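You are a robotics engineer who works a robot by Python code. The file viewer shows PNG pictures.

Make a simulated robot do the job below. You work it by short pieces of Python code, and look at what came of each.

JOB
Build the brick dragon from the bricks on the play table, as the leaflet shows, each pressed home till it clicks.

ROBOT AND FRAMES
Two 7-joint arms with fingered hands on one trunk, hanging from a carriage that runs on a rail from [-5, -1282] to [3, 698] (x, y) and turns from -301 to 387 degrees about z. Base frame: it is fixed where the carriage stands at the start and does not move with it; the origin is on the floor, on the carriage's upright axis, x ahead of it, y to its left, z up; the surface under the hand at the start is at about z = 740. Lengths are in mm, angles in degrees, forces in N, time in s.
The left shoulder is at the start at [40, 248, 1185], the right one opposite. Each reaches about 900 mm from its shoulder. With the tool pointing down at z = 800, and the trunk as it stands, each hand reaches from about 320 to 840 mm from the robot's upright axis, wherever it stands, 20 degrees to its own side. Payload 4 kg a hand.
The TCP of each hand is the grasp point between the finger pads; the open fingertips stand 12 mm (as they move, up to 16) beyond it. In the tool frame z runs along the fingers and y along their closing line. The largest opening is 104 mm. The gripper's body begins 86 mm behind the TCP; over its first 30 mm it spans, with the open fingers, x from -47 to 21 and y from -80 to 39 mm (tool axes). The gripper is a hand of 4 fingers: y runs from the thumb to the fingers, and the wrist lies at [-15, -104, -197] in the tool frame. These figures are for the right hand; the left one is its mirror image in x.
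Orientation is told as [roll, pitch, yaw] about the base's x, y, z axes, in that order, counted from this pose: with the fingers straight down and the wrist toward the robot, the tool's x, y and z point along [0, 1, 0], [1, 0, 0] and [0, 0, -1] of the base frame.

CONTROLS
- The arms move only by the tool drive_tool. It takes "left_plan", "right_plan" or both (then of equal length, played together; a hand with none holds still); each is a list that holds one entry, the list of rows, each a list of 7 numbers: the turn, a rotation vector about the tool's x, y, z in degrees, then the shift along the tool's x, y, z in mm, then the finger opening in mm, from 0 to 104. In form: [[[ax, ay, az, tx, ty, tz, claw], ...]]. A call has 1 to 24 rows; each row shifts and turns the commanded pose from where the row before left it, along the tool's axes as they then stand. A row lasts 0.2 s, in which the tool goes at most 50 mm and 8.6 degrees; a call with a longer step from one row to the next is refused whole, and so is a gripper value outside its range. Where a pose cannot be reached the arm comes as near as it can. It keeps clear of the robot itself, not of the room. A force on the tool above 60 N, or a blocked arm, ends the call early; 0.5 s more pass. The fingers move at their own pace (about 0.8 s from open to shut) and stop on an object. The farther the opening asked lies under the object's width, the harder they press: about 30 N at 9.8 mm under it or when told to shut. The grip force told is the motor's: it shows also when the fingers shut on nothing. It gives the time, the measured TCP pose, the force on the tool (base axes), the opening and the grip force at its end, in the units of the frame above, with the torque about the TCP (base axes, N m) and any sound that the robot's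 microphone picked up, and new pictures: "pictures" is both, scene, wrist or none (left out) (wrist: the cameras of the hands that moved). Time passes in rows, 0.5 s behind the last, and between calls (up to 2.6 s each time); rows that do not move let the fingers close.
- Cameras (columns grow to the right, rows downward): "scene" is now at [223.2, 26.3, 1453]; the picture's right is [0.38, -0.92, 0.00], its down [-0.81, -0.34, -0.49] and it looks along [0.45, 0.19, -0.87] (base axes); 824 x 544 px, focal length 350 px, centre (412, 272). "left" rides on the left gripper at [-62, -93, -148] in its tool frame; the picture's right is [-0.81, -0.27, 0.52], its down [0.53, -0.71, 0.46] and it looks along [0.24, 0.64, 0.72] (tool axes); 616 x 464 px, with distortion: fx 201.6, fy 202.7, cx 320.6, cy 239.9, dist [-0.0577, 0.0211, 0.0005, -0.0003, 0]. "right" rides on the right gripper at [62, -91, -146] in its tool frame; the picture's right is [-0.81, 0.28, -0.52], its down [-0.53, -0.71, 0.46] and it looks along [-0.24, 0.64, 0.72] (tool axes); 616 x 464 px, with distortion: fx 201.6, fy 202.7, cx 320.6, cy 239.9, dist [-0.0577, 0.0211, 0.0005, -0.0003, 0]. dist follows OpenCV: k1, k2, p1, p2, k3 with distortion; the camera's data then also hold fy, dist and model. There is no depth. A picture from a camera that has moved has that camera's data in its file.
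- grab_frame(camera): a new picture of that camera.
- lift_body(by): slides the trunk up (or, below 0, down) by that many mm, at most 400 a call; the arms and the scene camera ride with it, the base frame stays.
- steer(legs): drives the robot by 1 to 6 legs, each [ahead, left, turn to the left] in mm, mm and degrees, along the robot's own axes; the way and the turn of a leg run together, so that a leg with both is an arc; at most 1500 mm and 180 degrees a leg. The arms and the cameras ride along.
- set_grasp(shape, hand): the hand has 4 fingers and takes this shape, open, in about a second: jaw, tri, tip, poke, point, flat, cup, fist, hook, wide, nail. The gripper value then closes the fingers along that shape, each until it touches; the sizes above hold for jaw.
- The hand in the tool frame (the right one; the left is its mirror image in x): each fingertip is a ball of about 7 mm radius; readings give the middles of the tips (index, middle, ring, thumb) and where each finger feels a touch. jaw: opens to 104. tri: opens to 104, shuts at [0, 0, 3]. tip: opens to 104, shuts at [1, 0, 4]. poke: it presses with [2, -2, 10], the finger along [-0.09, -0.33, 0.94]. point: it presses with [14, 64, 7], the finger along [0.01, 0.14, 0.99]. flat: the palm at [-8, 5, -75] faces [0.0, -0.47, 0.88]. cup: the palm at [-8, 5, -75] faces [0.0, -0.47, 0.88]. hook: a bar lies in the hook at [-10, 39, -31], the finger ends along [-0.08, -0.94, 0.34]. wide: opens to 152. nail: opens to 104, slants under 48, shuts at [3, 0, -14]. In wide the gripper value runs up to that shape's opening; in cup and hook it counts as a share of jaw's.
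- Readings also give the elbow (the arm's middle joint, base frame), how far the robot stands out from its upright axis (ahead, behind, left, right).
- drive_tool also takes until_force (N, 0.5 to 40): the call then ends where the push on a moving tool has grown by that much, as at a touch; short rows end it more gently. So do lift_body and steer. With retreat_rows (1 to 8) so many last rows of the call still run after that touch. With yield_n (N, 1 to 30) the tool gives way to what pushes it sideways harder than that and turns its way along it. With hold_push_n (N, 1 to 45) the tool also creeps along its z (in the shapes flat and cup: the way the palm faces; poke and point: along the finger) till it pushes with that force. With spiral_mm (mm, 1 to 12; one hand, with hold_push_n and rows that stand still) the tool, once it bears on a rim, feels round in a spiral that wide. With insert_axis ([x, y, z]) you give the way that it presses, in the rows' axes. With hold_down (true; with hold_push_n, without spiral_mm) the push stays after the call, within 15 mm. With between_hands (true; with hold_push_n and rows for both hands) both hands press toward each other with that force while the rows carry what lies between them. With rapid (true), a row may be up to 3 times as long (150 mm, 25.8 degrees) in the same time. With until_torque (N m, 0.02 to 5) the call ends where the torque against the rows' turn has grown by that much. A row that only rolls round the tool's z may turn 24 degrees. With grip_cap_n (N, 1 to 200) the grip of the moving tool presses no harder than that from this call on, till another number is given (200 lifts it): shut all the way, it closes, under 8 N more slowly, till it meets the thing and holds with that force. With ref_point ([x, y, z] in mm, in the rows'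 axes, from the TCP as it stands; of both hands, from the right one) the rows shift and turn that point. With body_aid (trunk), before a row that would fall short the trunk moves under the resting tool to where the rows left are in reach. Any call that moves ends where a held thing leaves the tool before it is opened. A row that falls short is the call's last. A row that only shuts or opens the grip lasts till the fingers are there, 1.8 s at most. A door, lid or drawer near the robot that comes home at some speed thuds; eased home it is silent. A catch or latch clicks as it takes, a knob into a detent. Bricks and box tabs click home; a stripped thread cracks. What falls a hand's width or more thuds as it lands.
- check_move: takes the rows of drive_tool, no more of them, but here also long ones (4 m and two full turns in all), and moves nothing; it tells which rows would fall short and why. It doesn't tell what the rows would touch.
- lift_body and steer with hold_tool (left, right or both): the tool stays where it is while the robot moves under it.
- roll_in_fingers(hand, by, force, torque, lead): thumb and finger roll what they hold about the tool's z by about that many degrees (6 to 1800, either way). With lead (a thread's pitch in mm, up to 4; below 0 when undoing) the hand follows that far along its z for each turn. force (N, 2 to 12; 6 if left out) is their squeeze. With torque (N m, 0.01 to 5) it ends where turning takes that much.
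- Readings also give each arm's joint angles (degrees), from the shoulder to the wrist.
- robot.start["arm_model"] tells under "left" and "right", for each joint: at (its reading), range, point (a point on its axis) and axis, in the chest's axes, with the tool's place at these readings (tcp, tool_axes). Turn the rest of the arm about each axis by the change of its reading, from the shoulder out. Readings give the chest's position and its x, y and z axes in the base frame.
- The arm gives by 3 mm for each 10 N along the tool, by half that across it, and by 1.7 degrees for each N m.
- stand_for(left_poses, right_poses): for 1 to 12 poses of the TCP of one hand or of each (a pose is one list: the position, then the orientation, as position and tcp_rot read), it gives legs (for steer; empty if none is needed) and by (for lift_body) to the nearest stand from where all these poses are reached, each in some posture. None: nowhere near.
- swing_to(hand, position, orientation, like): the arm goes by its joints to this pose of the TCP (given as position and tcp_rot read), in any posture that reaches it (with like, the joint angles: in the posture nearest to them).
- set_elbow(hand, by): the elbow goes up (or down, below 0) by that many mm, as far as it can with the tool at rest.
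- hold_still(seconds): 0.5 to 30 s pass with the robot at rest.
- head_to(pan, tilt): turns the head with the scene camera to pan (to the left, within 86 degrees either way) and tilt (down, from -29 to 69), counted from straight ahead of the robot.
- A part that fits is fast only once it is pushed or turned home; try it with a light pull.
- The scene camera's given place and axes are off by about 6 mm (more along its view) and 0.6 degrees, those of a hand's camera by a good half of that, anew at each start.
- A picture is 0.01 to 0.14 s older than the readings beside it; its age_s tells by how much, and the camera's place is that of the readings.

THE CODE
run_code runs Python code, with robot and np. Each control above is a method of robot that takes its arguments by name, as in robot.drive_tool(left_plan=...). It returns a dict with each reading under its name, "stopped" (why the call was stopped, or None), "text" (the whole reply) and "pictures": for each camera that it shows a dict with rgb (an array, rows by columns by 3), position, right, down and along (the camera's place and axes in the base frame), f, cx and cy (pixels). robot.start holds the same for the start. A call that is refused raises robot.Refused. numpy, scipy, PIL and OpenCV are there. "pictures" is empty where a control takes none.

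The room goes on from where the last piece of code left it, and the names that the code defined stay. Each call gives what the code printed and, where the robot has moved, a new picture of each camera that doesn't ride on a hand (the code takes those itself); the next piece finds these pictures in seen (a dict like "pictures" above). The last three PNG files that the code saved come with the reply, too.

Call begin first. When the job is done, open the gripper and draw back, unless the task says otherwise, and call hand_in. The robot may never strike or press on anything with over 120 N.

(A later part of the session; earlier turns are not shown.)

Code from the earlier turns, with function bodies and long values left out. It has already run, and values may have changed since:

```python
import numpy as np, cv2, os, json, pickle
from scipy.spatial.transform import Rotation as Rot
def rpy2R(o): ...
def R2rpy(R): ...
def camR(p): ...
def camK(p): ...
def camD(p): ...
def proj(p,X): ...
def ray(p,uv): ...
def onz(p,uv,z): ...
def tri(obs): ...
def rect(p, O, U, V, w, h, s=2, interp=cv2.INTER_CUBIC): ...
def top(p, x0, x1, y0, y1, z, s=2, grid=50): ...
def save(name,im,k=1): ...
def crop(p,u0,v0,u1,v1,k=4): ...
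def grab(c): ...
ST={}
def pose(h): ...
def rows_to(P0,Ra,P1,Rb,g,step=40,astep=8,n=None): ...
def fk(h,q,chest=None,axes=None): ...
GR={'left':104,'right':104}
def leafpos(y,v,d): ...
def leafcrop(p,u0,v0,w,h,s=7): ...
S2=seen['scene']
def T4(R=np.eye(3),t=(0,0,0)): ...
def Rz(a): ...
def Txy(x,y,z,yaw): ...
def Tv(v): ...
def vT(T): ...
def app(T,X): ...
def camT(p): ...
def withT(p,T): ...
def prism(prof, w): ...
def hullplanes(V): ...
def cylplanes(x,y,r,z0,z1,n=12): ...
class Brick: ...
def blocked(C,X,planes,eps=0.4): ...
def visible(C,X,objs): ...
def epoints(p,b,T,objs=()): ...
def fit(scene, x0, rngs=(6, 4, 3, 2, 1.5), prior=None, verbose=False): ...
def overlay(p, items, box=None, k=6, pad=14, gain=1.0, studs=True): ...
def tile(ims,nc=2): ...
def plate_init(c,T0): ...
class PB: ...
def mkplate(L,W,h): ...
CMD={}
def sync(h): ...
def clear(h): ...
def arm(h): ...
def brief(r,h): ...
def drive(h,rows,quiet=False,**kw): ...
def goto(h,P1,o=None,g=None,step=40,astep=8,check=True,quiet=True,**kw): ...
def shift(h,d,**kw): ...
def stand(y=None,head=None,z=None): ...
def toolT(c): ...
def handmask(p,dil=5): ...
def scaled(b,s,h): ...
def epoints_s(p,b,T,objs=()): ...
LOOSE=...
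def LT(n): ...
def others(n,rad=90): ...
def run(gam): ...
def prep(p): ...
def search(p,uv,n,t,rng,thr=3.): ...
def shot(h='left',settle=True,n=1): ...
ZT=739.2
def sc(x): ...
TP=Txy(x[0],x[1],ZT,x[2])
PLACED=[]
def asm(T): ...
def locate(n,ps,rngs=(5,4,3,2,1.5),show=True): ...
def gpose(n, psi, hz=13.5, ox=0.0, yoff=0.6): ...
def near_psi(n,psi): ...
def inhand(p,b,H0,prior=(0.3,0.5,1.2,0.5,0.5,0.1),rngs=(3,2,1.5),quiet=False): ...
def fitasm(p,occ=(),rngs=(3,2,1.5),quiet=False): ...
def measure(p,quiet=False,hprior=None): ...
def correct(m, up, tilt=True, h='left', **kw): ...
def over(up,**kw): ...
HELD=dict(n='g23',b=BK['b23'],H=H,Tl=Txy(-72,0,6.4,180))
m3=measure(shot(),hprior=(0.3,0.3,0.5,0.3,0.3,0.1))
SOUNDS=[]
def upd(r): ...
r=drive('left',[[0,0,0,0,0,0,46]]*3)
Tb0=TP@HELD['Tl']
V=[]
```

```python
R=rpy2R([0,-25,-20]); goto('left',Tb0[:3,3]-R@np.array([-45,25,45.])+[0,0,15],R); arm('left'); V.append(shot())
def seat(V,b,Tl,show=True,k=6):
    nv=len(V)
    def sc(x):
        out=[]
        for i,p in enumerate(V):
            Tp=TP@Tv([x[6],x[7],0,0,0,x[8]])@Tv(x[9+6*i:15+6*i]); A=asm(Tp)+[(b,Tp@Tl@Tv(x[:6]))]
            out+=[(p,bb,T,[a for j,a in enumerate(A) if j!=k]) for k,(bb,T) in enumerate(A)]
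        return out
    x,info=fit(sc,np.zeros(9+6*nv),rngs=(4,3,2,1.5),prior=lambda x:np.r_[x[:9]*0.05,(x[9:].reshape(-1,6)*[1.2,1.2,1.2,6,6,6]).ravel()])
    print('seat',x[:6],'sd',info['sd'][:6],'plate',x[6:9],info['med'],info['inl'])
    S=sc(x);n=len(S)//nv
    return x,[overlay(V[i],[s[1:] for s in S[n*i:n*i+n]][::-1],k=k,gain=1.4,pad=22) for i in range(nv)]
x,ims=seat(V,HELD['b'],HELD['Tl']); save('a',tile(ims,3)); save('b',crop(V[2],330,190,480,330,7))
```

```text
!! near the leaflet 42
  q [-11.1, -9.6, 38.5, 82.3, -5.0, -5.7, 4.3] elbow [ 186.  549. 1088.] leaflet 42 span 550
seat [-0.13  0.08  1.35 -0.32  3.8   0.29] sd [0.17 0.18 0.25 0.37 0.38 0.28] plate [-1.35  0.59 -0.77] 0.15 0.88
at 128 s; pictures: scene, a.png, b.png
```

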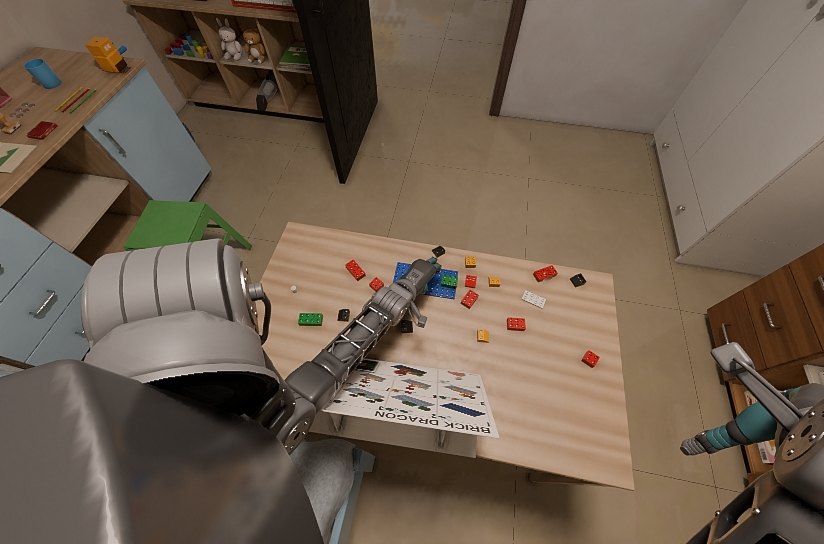

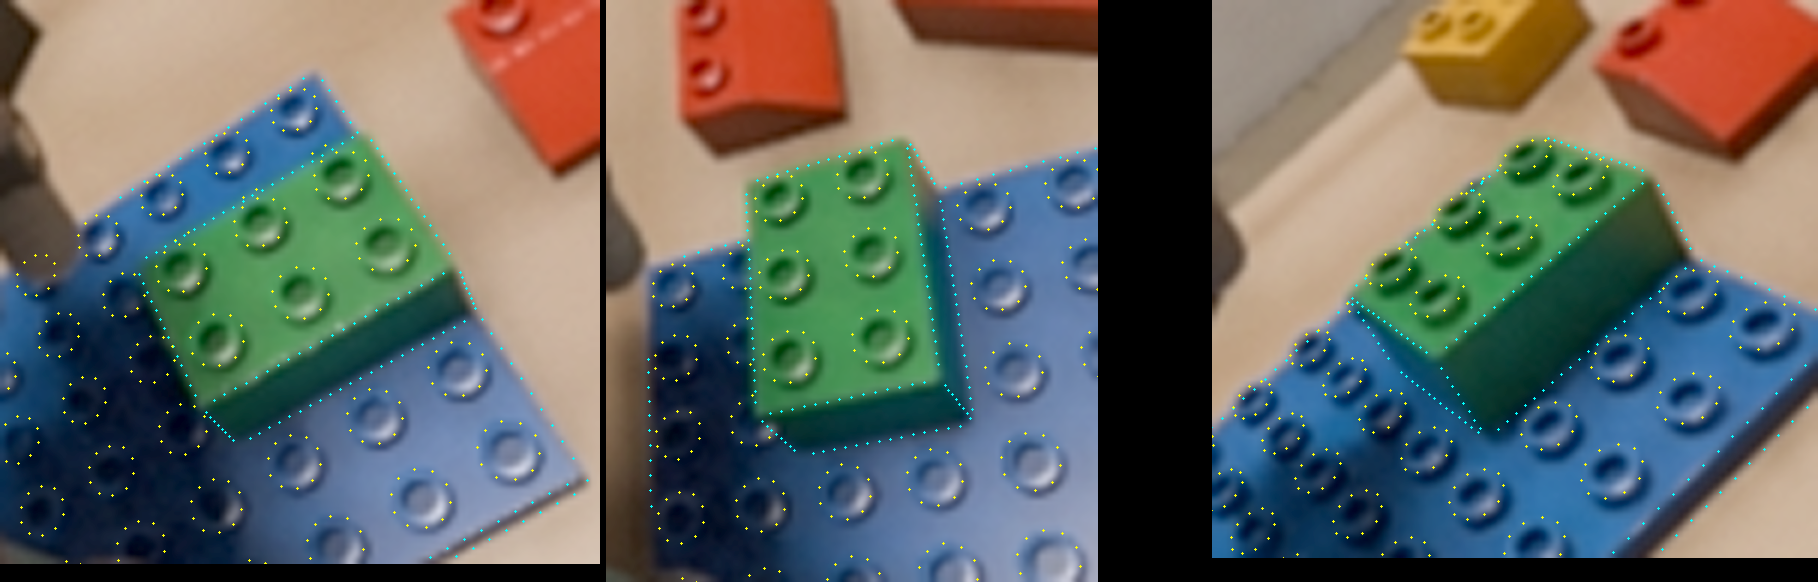

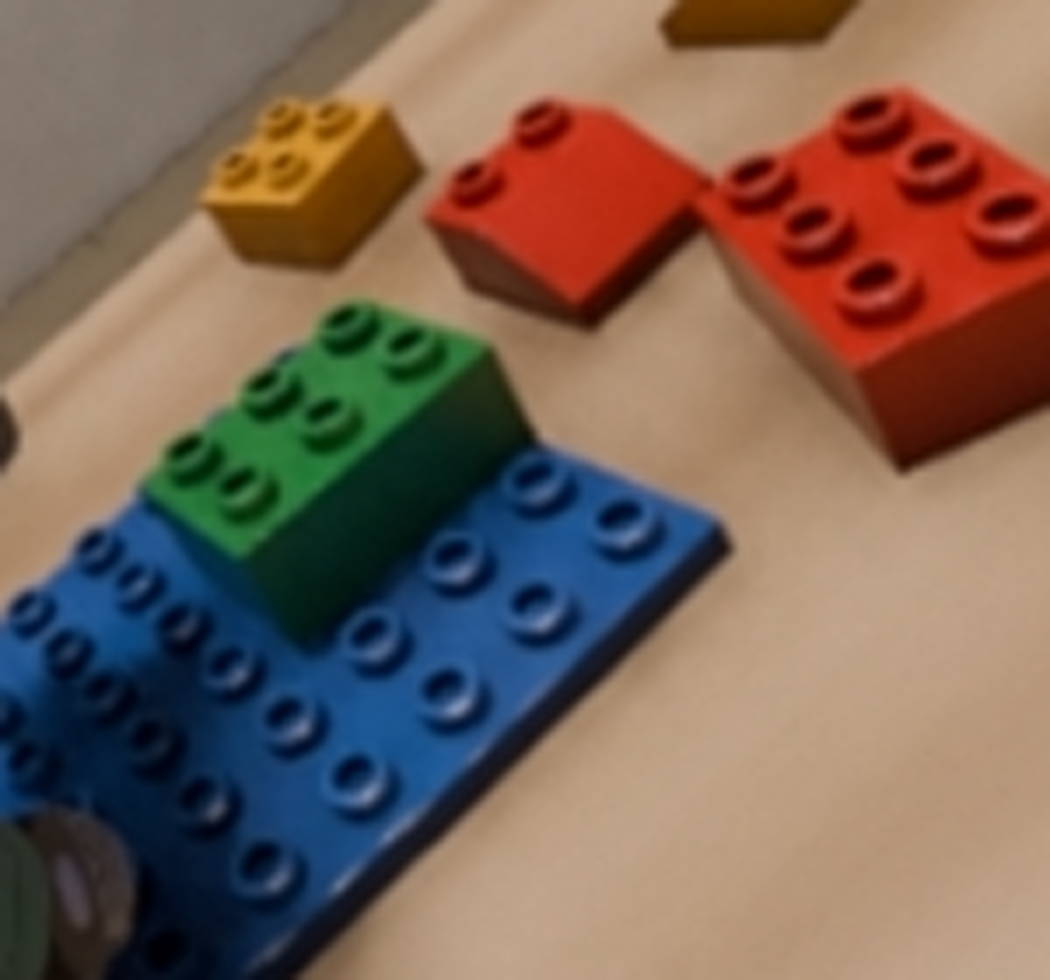

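```python
Sx=grab('scene')
save('a',np.vstack([crop(Sx,250,320,530,480,5),crop(S2,250,320,530,480,5)]))
print(ST['left_wrist_force'],ST['left_moment'],Sx['position'],S2['position'])
P,R,pts=fk('left',ST['left_joint angles']); print(pts.round())
```

```text
[-0.4, 0.5, 0.3] [0.03, 0.01, -0.03] [ 151.4  316.7 1679.1] [ 151.3  316.7 1642.6]
[[ 174.  497. 1410.]
 [ 236.  534. 1410.]
 [ 213.  541. 1316.]
 [ 186.  549. 1088.]
 [ 273.  516. 1017.]
 [ 480.  440.  926.]
 [ 526.  424.  900.]]
at 128 s; pictures: a.png
```

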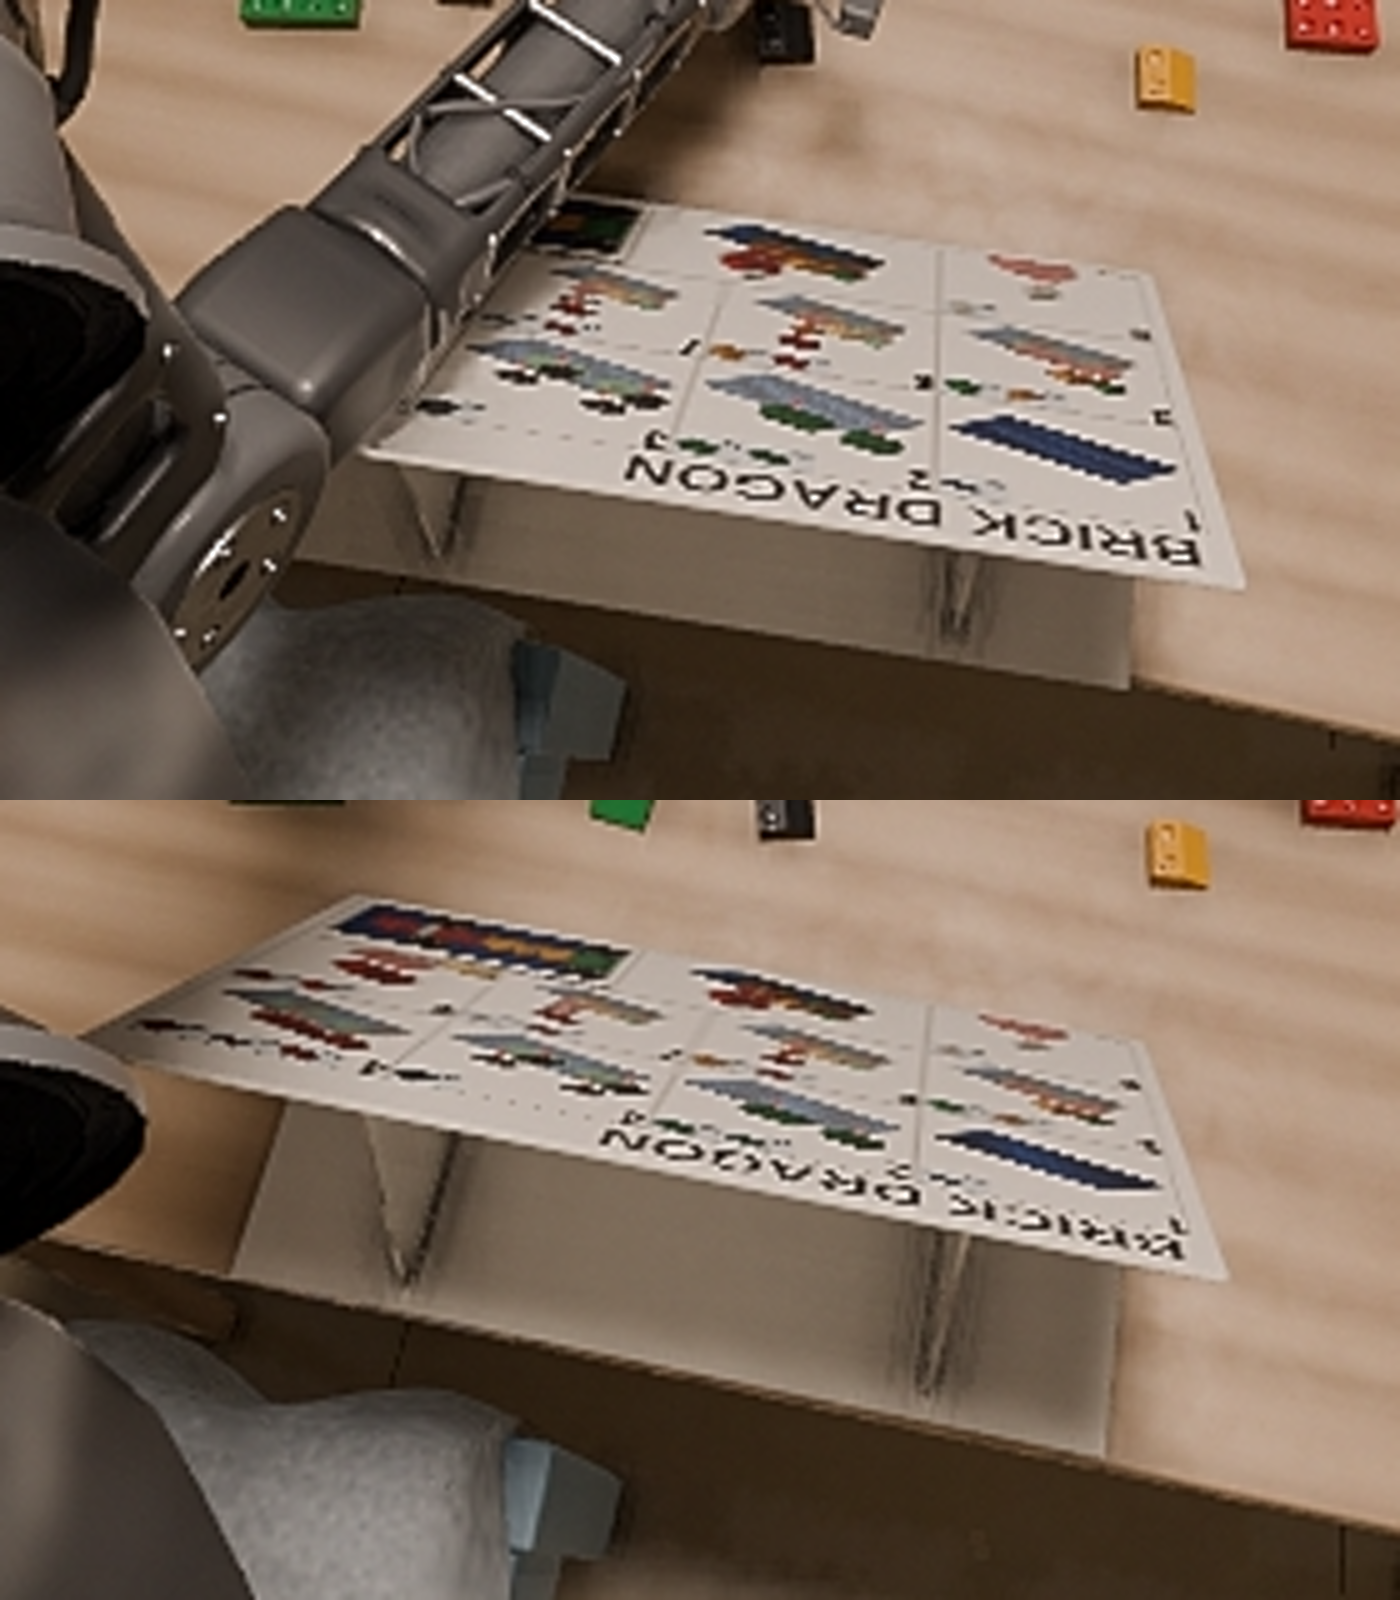

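```python
ims=[]
for i in range(14):
    r=upd(robot.lift_body(by=4 if i<10 else 8))
    if r['stopped']: print(r['stopped'])
    if i in (3,7,13): ims.append(crop(grab('scene'),250,320,530,480,3))
sync('left'); arm('left')
save('a',np.vstack(ims))
```

```text
q [-11.6, -9.3, 37.7, 83.0, -9.3, -6.2, 9.3] elbow [ 185.  551. 1157.] leaflet 102 span 547
at 139 s; pictures: scene, a.png
```

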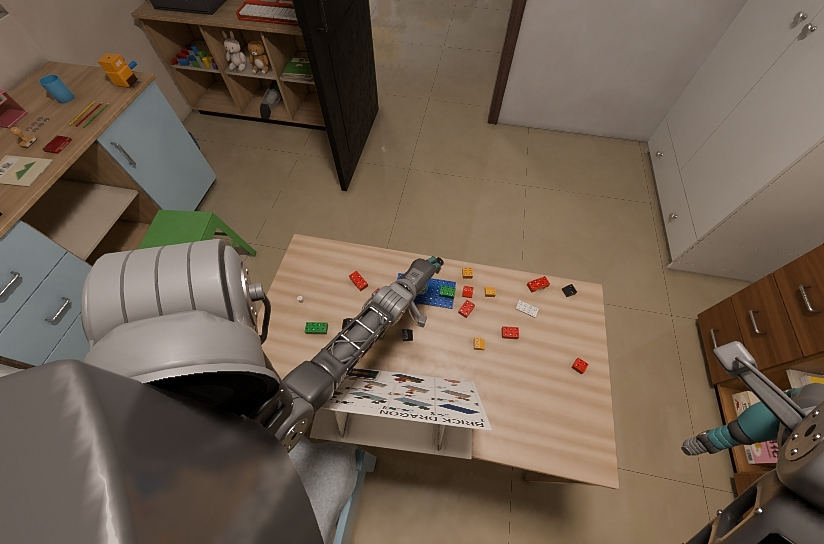

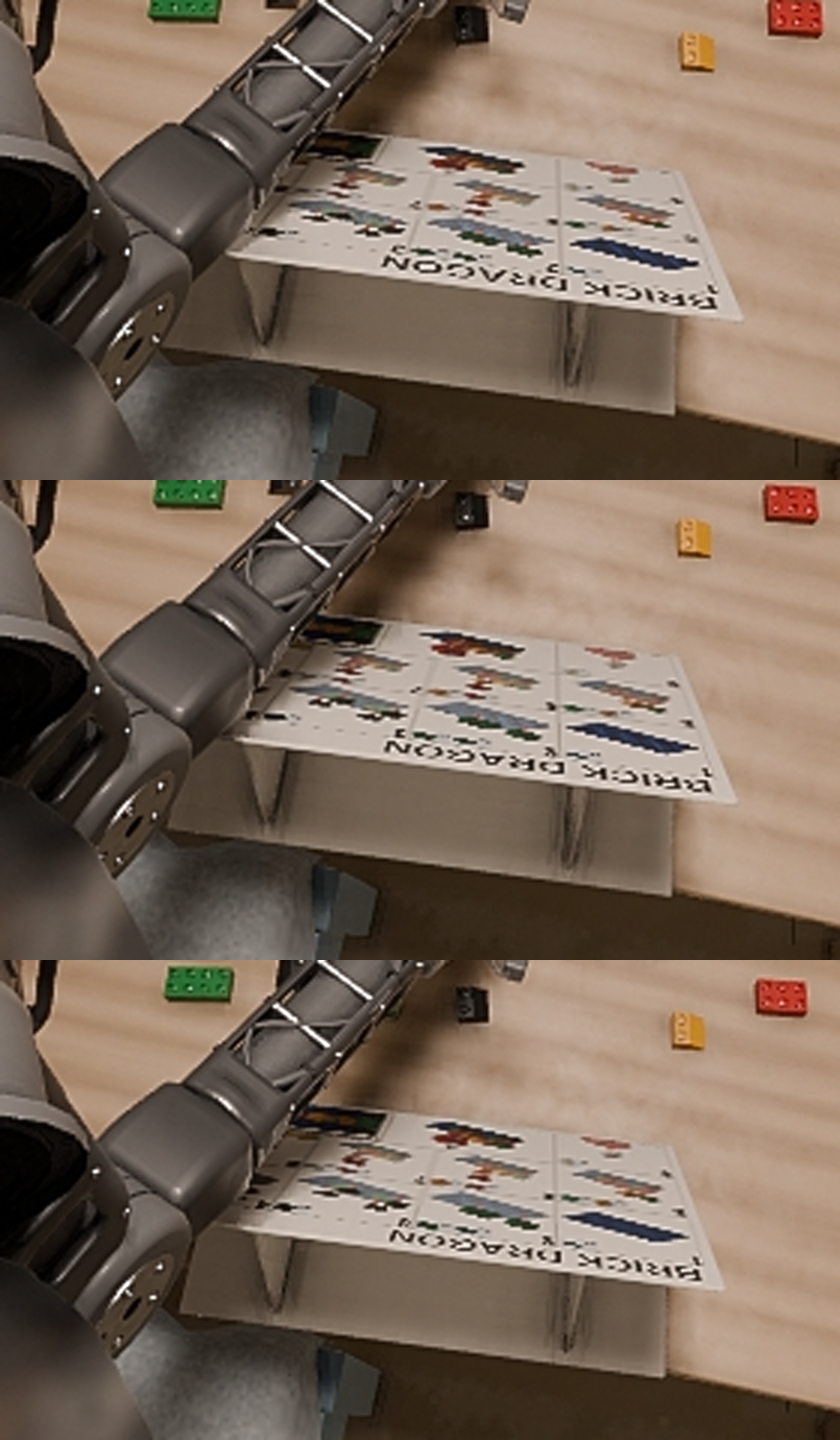

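```python
goto('left',[680,380,930],[0,0,-40]); arm('left')
r=upd(robot.set_elbow(hand='left',by=120)); sync('left'); arm('left')
Sy=grab('scene')
save('a',np.vstack([top(S2,150,480,130,720,740,2.2),top(Sy,150,480,130,720,740,2.2)]))
```

```text
q [-21.3, 33.4, 16.2, 89.6, 32.2, -41.1, 8.7] elbow [ 361.  686. 1223.] leaflet 251 span 523
  q [-21.4, 66.4, -15.8, 89.8, 23.3, -25.6, 59.2] elbow [ 478.  701. 1343.] leaflet 328 span 523
at 142 s; pictures: scene, a.png
```

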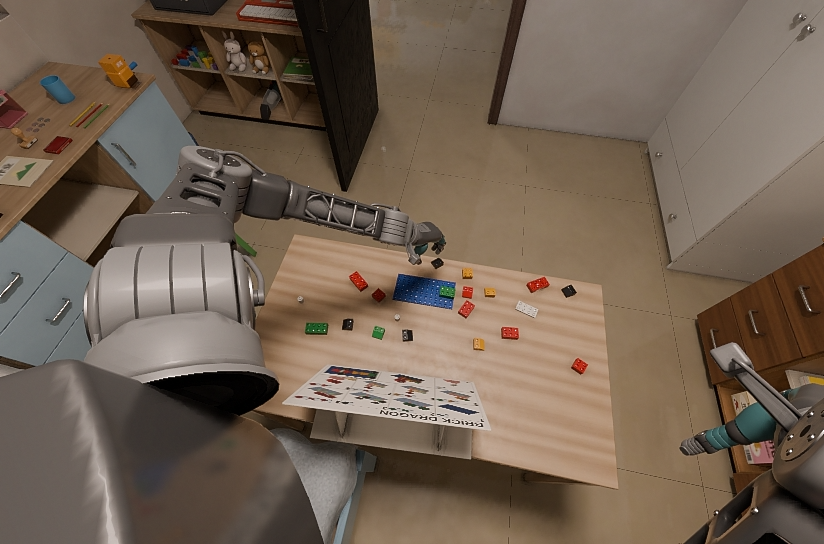

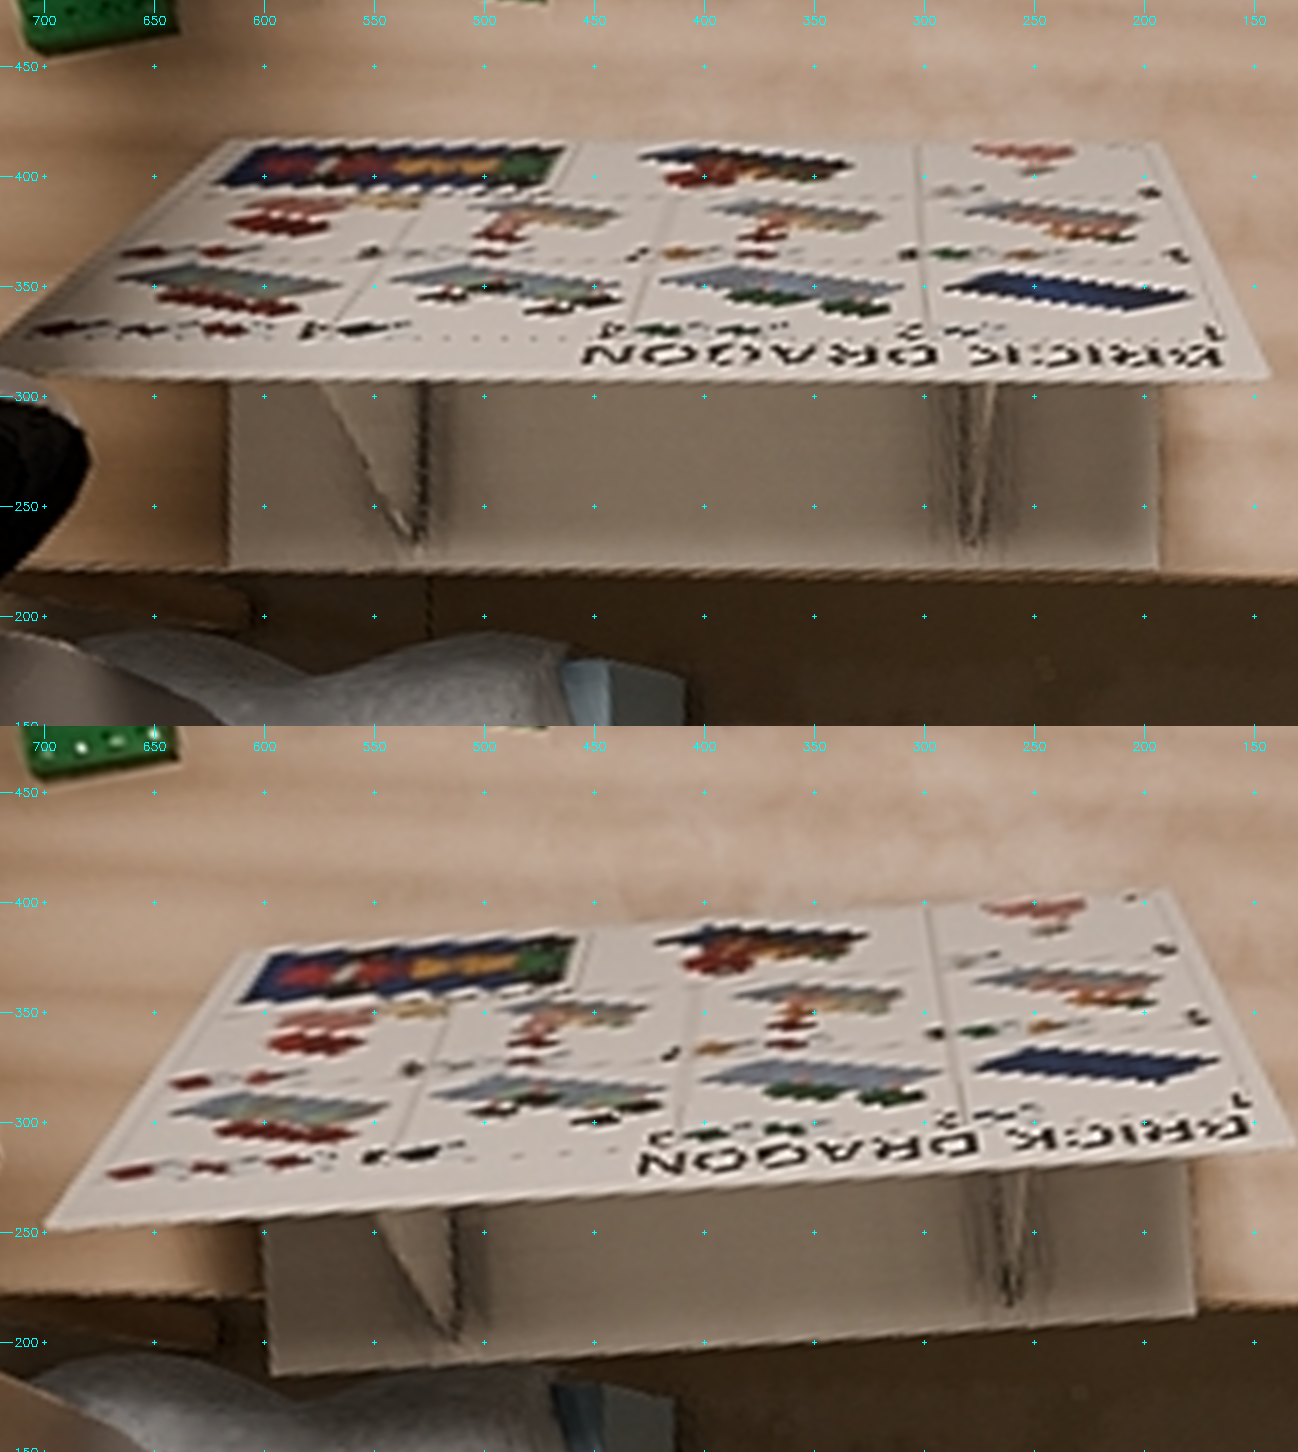

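```python
lib10=r'''
def mkleaf(b0,b1):
    b0=np.array([*b0,740.]);b1=np.array([*b1,740.]);u=(b1-b0)/np.linalg.norm(b1-b0);n=np.array([u[1],-u[0],0])
    up=-0.5*n+np.array([0,0,0.866])
    return np.array([b0+(b1-b0)*s+up*v for v in np.linspace(0,302,16) for s in np.linspace(0,1,29)])
LEAF=mkleaf((405,191),(374,613))
from scipy.spatial import cKDTree
LTREE=cKDTree(LEAF)
def swivel_frame(S,W):
    d=np.linalg.norm(W-S);a=(W-S)/d;dn=np.array([0,0,-1.])+a*a[2];dn/=np.linalg.norm(dn)
    d=min(d,678);l=(326**2-353**2+d*d)/(2*d);return S+a*l,np.sqrt(max(326**2-l*l,0)),dn,np.cross(a,dn)
def worst(h,P,R,spread=45,S=None,sw=None):
    pts=fk(h,ST[h+'_joint angles'])[2]
    if sw is None:
        c,r,e1,e2=swivel_frame(pts[1],pts[5]);sw=np.degrees(np.arctan2((pts[3]-c)@e2,(pts[3]-c)@e1))
    S=pts[1] if S is None else S
    W=P+R@np.array([15 if h=='left' else -15,-104,-197.]);c,r,e1,e2=swivel_frame(S,W);out=[]
    for a in np.radians(sw+np.linspace(-spread,spread,13)):
        E=c+r*(np.cos(a)*e1+np.sin(a)*e2);X=np.vstack([np.linspace(S,E,8),np.linspace(E,W,16),np.linspace(W,P,8)])
        out.append(LTREE.query(X)[0].min())
    return min(out)
def goto(h,P1,o=None,g=None,step=40,astep=8,check=True,quiet=True,chunk=8,minclear=88,**kw):
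    if h not in CMD: sync(h)
    P,R=CMD[h]; Rb=R if o is None else rpy2R(o) if np.ndim(o)==1 else o
    g=GR[h] if g is None else g;P1=np.array(P1,float)
    rows=rows_to(P,R,P1,Rb,g,step,astep)
    small=np.linalg.norm(P1-P)<45 and np.degrees(Rot.from_matrix(R.T@Rb).magnitude())<6
    if check:
        c=robot.check_move(**{h+'_plan':[rows if len(rows)<=24 else rows_to(P,R,P1,Rb,g,n=24)]})
        if 'every row is in reach' not in c['text']:
            print('CHECK:',c['text']); raise RuntimeError('out of reach')
    if small: chunk=24
    while rows:
        part=rows[:chunk]
        for attempt in range(3):
            P,R=CMD[h];w=1e9
            for q in part:
                P=P+R@np.array(q[3:6]);R=R@Rot.from_rotvec(np.radians(q[:3])).as_matrix();w=min(w,worst(h,P,R,10 if small else 45))
            if w>=minclear: break
            if attempt==2 or small: raise RuntimeError('leaflet too near: %.0f'%w)
            upd(robot.set_elbow(hand=h,by=70));print('  elbow raised, worst was',round(w))
        r=drive(h,part,quiet=quiet,**kw); rows=rows[chunk:]
        if r['stopped']: break
    return r
'''
open('lib10.py','w').write(lib10); exec(lib10)
TP=TP@Tv([-1.35,0.59,0,0,0,-0.77]); print(vT(TP))
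def shoulder(y,head,z): a=np.radians(head); return np.array([40*np.cos(a)-248.3*np.sin(a),y+40*np.sin(a)+248.3*np.cos(a),z])
for y,hd,z in [(441,-60,1410),(441,-60,1450),(540,-70,1430),(600,-70,1400),(640,-70,1380),(300,-70,1450),(150,-70,1420)]:
    S=shoulder(y,hd,z); out=[]
    for P,psi in [([665,309,762],0),([665,400,762],0),([633,300,762],-90),([697,413,762],-90),([697,413,762],90),([665,420,900],0)]:
        R=rpy2R([0,0,psi]);W=P+R@np.array([15,-104,-197.]); out.append((round(np.linalg.norm(W-S)),round(worst('left',np.array(P,float),R,180,S=S,sw=0))))
    print(y,hd,z,out)
```

```text
[664.78 379.46 739.2    0.     0.    90.68]
441 -60 1410 [(594, 100), (568, 85), (624, 149), (657, 217), (672, 240), (462, 83)]
441 -60 1450 [(624, 142), (601, 127), (654, 204), (685, 298), (700, 283), (490, 122)]
540 -70 1430 [(624, 137), (592, 116), (645, 187), (666, 250), (699, 282), (482, 104)]
600 -70 1400 [(631, 129), (589, 97), (644, 174), (654, 220), (706, 272), (485, 92)]
640 -70 1380 [(639, 131), (592, 86), (647, 173), (650, 208), (714, 266), (492, 82)]
300 -70 1450 [(583, 112), (587, 115), (636, 175), (697, 298), (657, 216), (481, 122)]
150 -70 1420 [(572, 88), (599, 107), (645, 174), (729, 282), (644, 178), (509, 99)]
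at 142 s; pictures: none, as the robot has not moved
```

```python
lib11=r'''
def step(h,d,g=None,still=2,**kw):
    # a small shift in base axes, then rest; returns the mean force
    R=CMD[h][1];g=GR[h] if g is None else g
    rows=[[0,0,0,*map(float,R.T@np.array(d,float)),float(g)]]+[[0,0,0,0,0,0,float(g)]]*still
    r=upd(robot.drive_tool(**{h+'_plan':[rows]},**kw));GR[h]=g
    CMD[h]=(CMD[h][0]+d,R)
    if r['stopped']: print('  stop:',r['stopped'])
    return np.array(r.get(h+'_mean force',r[h+'_wrist_force']),float),r
def press(h='left',fmax=40,dz=2.0,kff=0.35,kfb=0.22,maxtravel=22,after=0,verbose=True):
    n0=len(SOUNDS);S=fk(h,ST[h+'_joint angles'])[2][1];u=(S-CMD[h][0])*[1,1,0];u/=np.linalg.norm(u)
    F=np.array(ST[h+'_wrist_force'],float)*[0,0,1];tot=np.zeros(3);clicked=False
    for i in range(30):
        z=min(dz,max(0.6,(fmax-F[2]+1)*0.35))
        d=np.array([0,0,-z])+(kff*z*u if F[2]>1.5 or i==0 else 0)+np.clip(kfb*F*[1,1,0],-1,1)
        F,r=step(h,d);tot+=d
        if verbose: print('  cmd',tot.round(1),'P',r[h+'_position'],'F',F.round(1),'M',r[h+'_moment'],'tipz',[t[2] for t in r[h+'_fingertips']])
        if len(SOUNDS)>n0 and not clicked: clicked=True;left=after
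        if clicked:
            if left<=0: break
            left-=1
        if F[2]>=fmax or r['stopped'] or -tot[2]>maxtravel: break
    return clicked,tot,F
def unload(h,tot,F,extra=0.):
    # take the push off along the way it was put on
    for i in range(6):
        if F[2]<1.5: break
        z=0.3*F[2]*(0.9 if F[2]>6 else 1.1)
        d=np.array([0,0,z])+tot*[1,1,0]*z/max(-tot[2],1)*-1*0.8+np.clip(0.1*F*[1,1,0],-1,1)
        F,r=step(h,d)
    if extra: F,r=step(h,np.array([0,0,extra]))
    print('  unloaded F',F.round(1),'P',ST[h+'_position']);return F
'''
open('lib11.py','w').write(lib11); exec(lib11)
stand(540,-70,1432); arm('left')
Tt=TP@HELD['Tl']; psi=0.7
Pp=app(Tt,np.array([-6,0,19.2+3.4+2+11]))
goto('left',Pp+[0,0,40],[0,0,psi],g=0); goto('left',Pp+[0,0,5],step=10); arm('left'); print(ST['left_fingertips'],ST['left_gripper_force'])
r=shift('left',[0,0,-10],step=1,until_force=3,quiet=False)
ok,tot,F=press(fmax=40)
print(r['left_touch'] if 'left_touch' in r else '',ST['left_touch'])
save('a',crop(shot(),290,200,450,360,5))
```

```text
stand [4.2, 538.5, -69.9] 1433.2
  q [-21.3, 66.4, -16.0, 89.7, 23.3, -25.5, 59.2] elbow [ 516.  712. 1294.] leaflet 301 span 523
  q [3.4, 31.9, -13.0, 64.4, -5.5, -56.5, 87.8] elbow [ 419.  603. 1156.] leaflet 249 span 605
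[[-8.2, 6.5, 3.4], [8.9, 1.3, 3.1], [25.1, -4.9, -65.0], [-0.5, 0.4, 0.8]] 29.7
left P [665.9, 313.0, 783.1] o [-0.2, 0.2, 0.9] F [0.7, -0.1, 1.2] M [0.01, -0.01, -0.02] w 0.0 gf 30.2 stop stopped in row 8 (left hand): the force on the tool changed by as much as was asked; the commanded pose now lies on the row's line, as far along as the tool got
    | stopped in row 8 (left hand): the force on the tool changed by as much as was asked; the commanded pose now lies on the row's line, as far along as the tool got
  cmd [-0.6  0.4 -2. ] P [666.2, 313.2, 782.9] F [-0.6 -1.5  3.8] M [-0.02, -0.06, 0.0] tipz [2.0, 3.1, -66.1, 0.4]
  cmd [-1.3  0.4 -4. ] P [666.4, 313.0, 782.7] F [-0.4  0.2  5.8] M [-0.01, -0.03, 0.03] tipz [2.0, 3.1, -66.1, 0.4]
  cmd [-2.   0.9 -6. ] P [666.4, 312.9, 781.6] F [-0.2  0.3  9. ] M [-0.01, -0.06, 0.0] tipz [2.0, 3.1, -66.1, 0.4]
  cmd [-2.6  1.3 -8. ] P [667.1, 315.0, 781.0] F [-0.4  1.  12.9] M [-0.05, -0.03, 0.04] tipz [2.5, 2.6, -66.1, 0.4]
  cmd [ -3.2   1.9 -10. ] P [667.6, 316.2, 779.7] F [ 1.2  2.5 16. ] M [-0.07, -0.04, 0.02] tipz [2.5, 3.2, -66.1, 0.4]
  cmd [ -3.6   2.9 -12. ] P [668.1, 316.1, 779.5] F [ 0.8  2.6 18.5] M [-0.1, -0.05, 0.0] tipz [2.5, 3.2, -66.1, 0.4]
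  cmd [ -4.    3.8 -14. ] P [670.2, 315.5, 780.1] F [ 1.3  2.  21.8] M [-0.1, -0.05, 0.01] tipz [1.9, 2.6, -66.1, 0.4]
  ** SOUND 157.4 heard: click
  cmd [ -4.3   4.6 -16. ] P [669.0, 314.7, 777.1] F [ 0.7  0.5 25.3] M [-0.04, -0.04, 0.01] tipz [1.8, 2.0, -66.1, 1.7]
 [[-4.0, 1.1, 5.3], None, None, None]
at 158 s; pictures: scene, a.png
```

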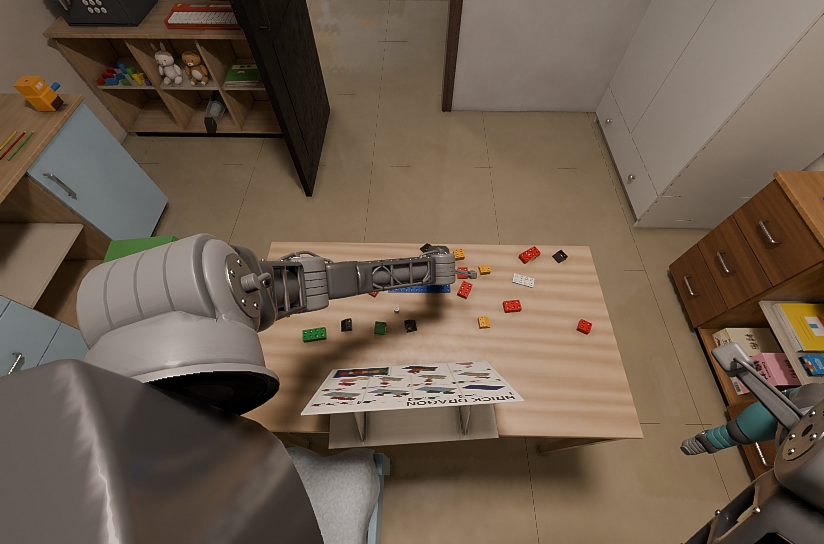

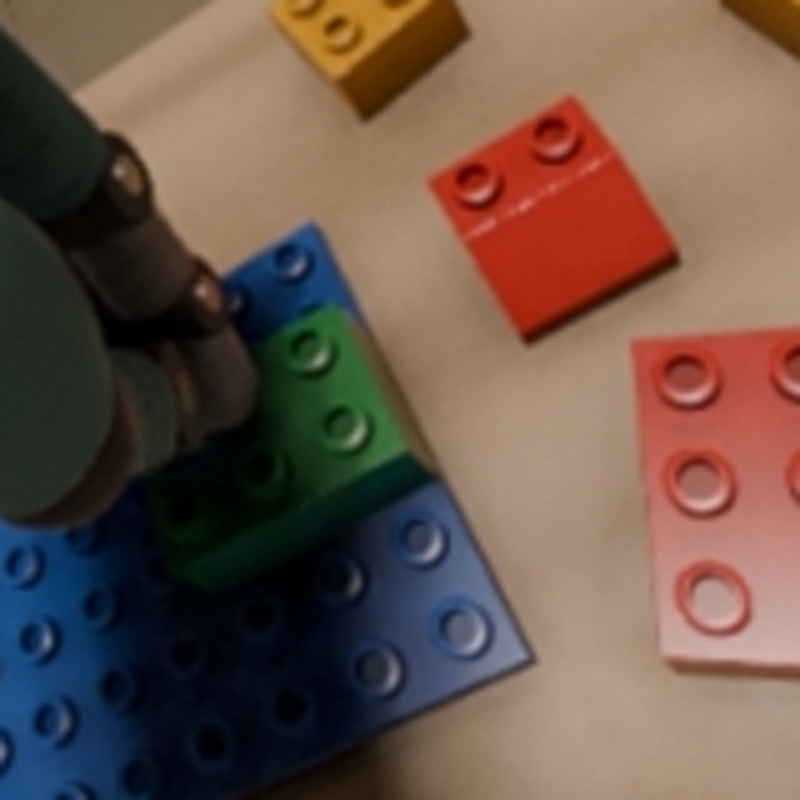

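```python
F=unload('left',tot,F,extra=4); shift('left',[0,0,25],step=10); sync('left')
def inspect(b,Tl,yaws=(0,-70),t=(-35,25,60),g=32):
    V=[]
    for psi in yaws:
        R=rpy2R([0,0,psi]); goto('left',(TP@Tl)[:3,3]-R@np.array(t,float),R,g=g); V.append(shot())
    x,ims=seat(V,b,Tl); save('a',tile(ims,3)); return x
x=inspect(HELD['b'],HELD['Tl']); arm('left')
```

```text
unloaded F [-0.  -0.1 -0.2] P [664.5, 316.6, 785.0]
seat [-0.03  0.14 -0.32  0.08  0.69  0.49] sd [0.24 0.23 0.41 0.49 0.58 0.34] plate [ 0.21  1.1  -0.1 ] 0.19 0.89
  q [39.0, 64.5, -99.6, 59.3, 51.8, 8.4, 42.6] elbow [ 547.  591. 1298.] leaflet 303 span 618
at 169 s; pictures: scene, a.png
```

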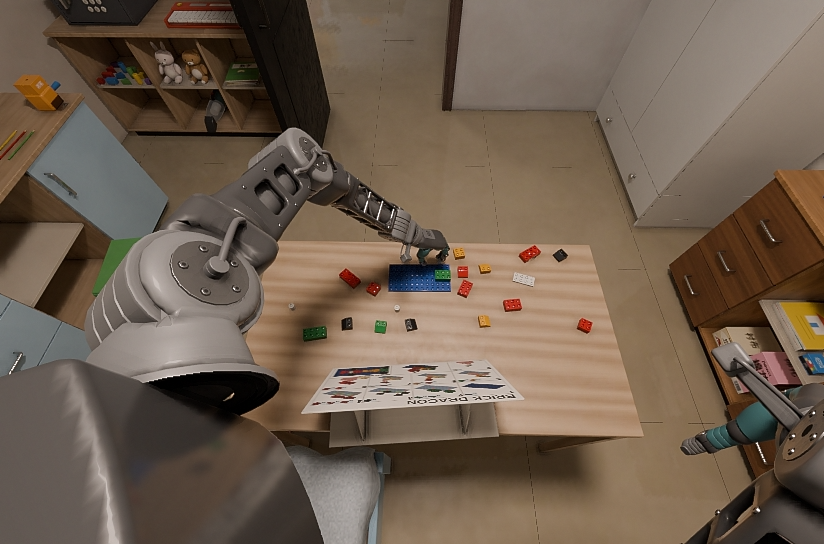

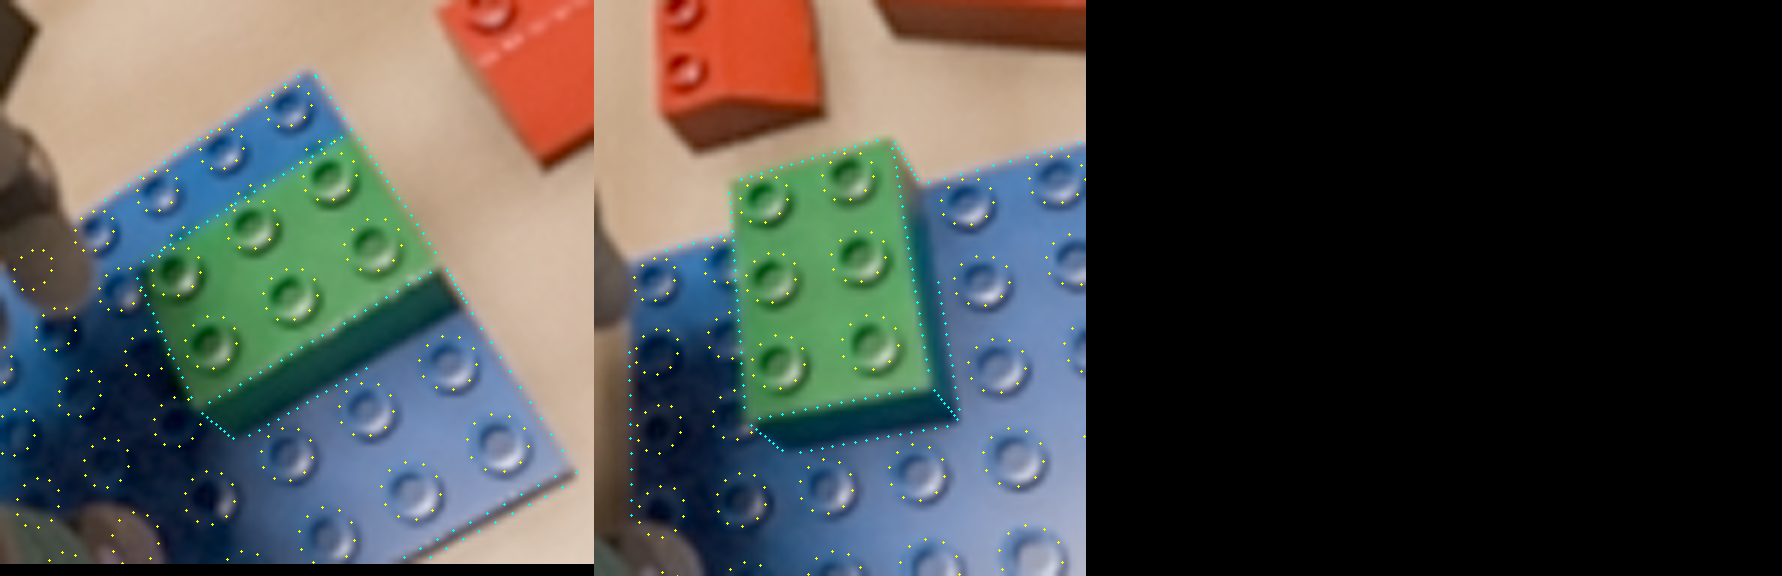

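```python
lib12=r'''
def armpts(h):
    P,R,pts=fk(h,ST[h+'_joint angles']);ch=[pts[1],pts[3],pts[5],P]
    return np.vstack([np.linspace(a,b,12) for a,b in zip(ch[:-1],ch[1:])])
def stand(y=None,head=None,z=None):
    x0,y0,h0=ST['robot x, y, heading'];legs=[]
    dz=0 if z is None else z-ST['chest position'][2]
    dy=0 if y is None or abs(y-y0)<12 else y-y0;dh=0 if head is None or abs(head-h0)<2 else head-h0
    X=np.vstack([armpts('left'),armpts('right')])+[0,0,max(dz,0)];w=1e9
    for s in np.linspace(0,1,12):
        c=np.array([x0,y0+dy,0])
        for Y in (X+[0,dy*s,0],(X+[0,dy,0]-c)@Rz(dh*s).T+c,(X+[0,dy,0]-c)@Rz(dh).T+c+[0,0,min(dz,0)*s]):
            w=min(w,LTREE.query(Y)[0].min())
    low=X[:,2].min()+min(dz,0)
    if w<100 or low<max(830,ZT+TOPZ()+75): raise RuntimeError('stand: too near, leaflet %.0f, lowest %.0f'%(w,low))
    if dz>8: upd(robot.lift_body(by=float(dz)))
    if dy:
        d=np.array([0.00404,1.0])*dy;a=np.radians(h0)
        legs.append([float(d[0]*np.cos(a)+d[1]*np.sin(a)),float(-d[0]*np.sin(a)+d[1]*np.cos(a)),0.])
    if dh: legs.append([0.,0.,float(dh)])
    if legs:
        r=upd(robot.steer(legs=legs))
        if r['stopped']: print('STEER',r['stopped'])
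    if dz<-8: upd(robot.lift_body(by=float(dz)))
    print('stand',ST['robot x, y, heading'],ST['chest position'][2],'leaflet',round(w)); sync('left');sync('right')
def TOPZ(): return max([6.4]+[T[2,3]+b.h for n,b,T in PLACED])
def look(n,psi,g=46,hz=13.5,ox=0.,hi=None,rngs=(6,5,4,3,2,1.5)):
    psi=near_psi(n,psi);P,R=gpose(n,psi,hz,ox);Q=P+R@[35,-5,-70]
    z=max(CMD['left'][0][2],Q[2]) if hi is None else hi
    goto('left',[Q[0],Q[1],z],R,g=g);goto('left',Q,R);arm('left')
    A=shot();return locate(n,[A],rngs=rngs)
def done(n=None,x=None):
    global TP
    PLACED.append((HELD['n'],HELD['b'],HELD['Tl']))
    if x is not None: TP=TP@Tv([x[6],x[7],0,0,0,x[8]])
    print('placed',len(PLACED),'plate',vT(TP)[[0,1,5]])
'''
open('lib12.py','w').write(lib12); exec(lib12)
done(x=x)
goto('left',[640,450,880],[0,0,-30])
stand(690,-70,1510)
LOOSE['g24'][1:]=[477,677,97]
ims=look('g24',7,rngs=(10,8,6,4,3,2,1.5)); save('a',tile(ims))
```

```text
placed 1 plate [663.68 379.65  90.58]
stand [3.6, 691.2, -69.7] 1510.8 leaflet 330
  q [-43.9, 12.5, 4.5, 95.4, -31.8, -51.1, 103.3] elbow [ 250.  949. 1262.] leaflet 161 span 501
locate g24 [473.2 676.9 100.1] moved [-3.8 -0.1  3.1] {'n': 132, 'med': 0.1, 'inl': 1.0, 'sd': array([0.09, 0.12, 0.26])}
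at 178 s; pictures: scene, a.png
```

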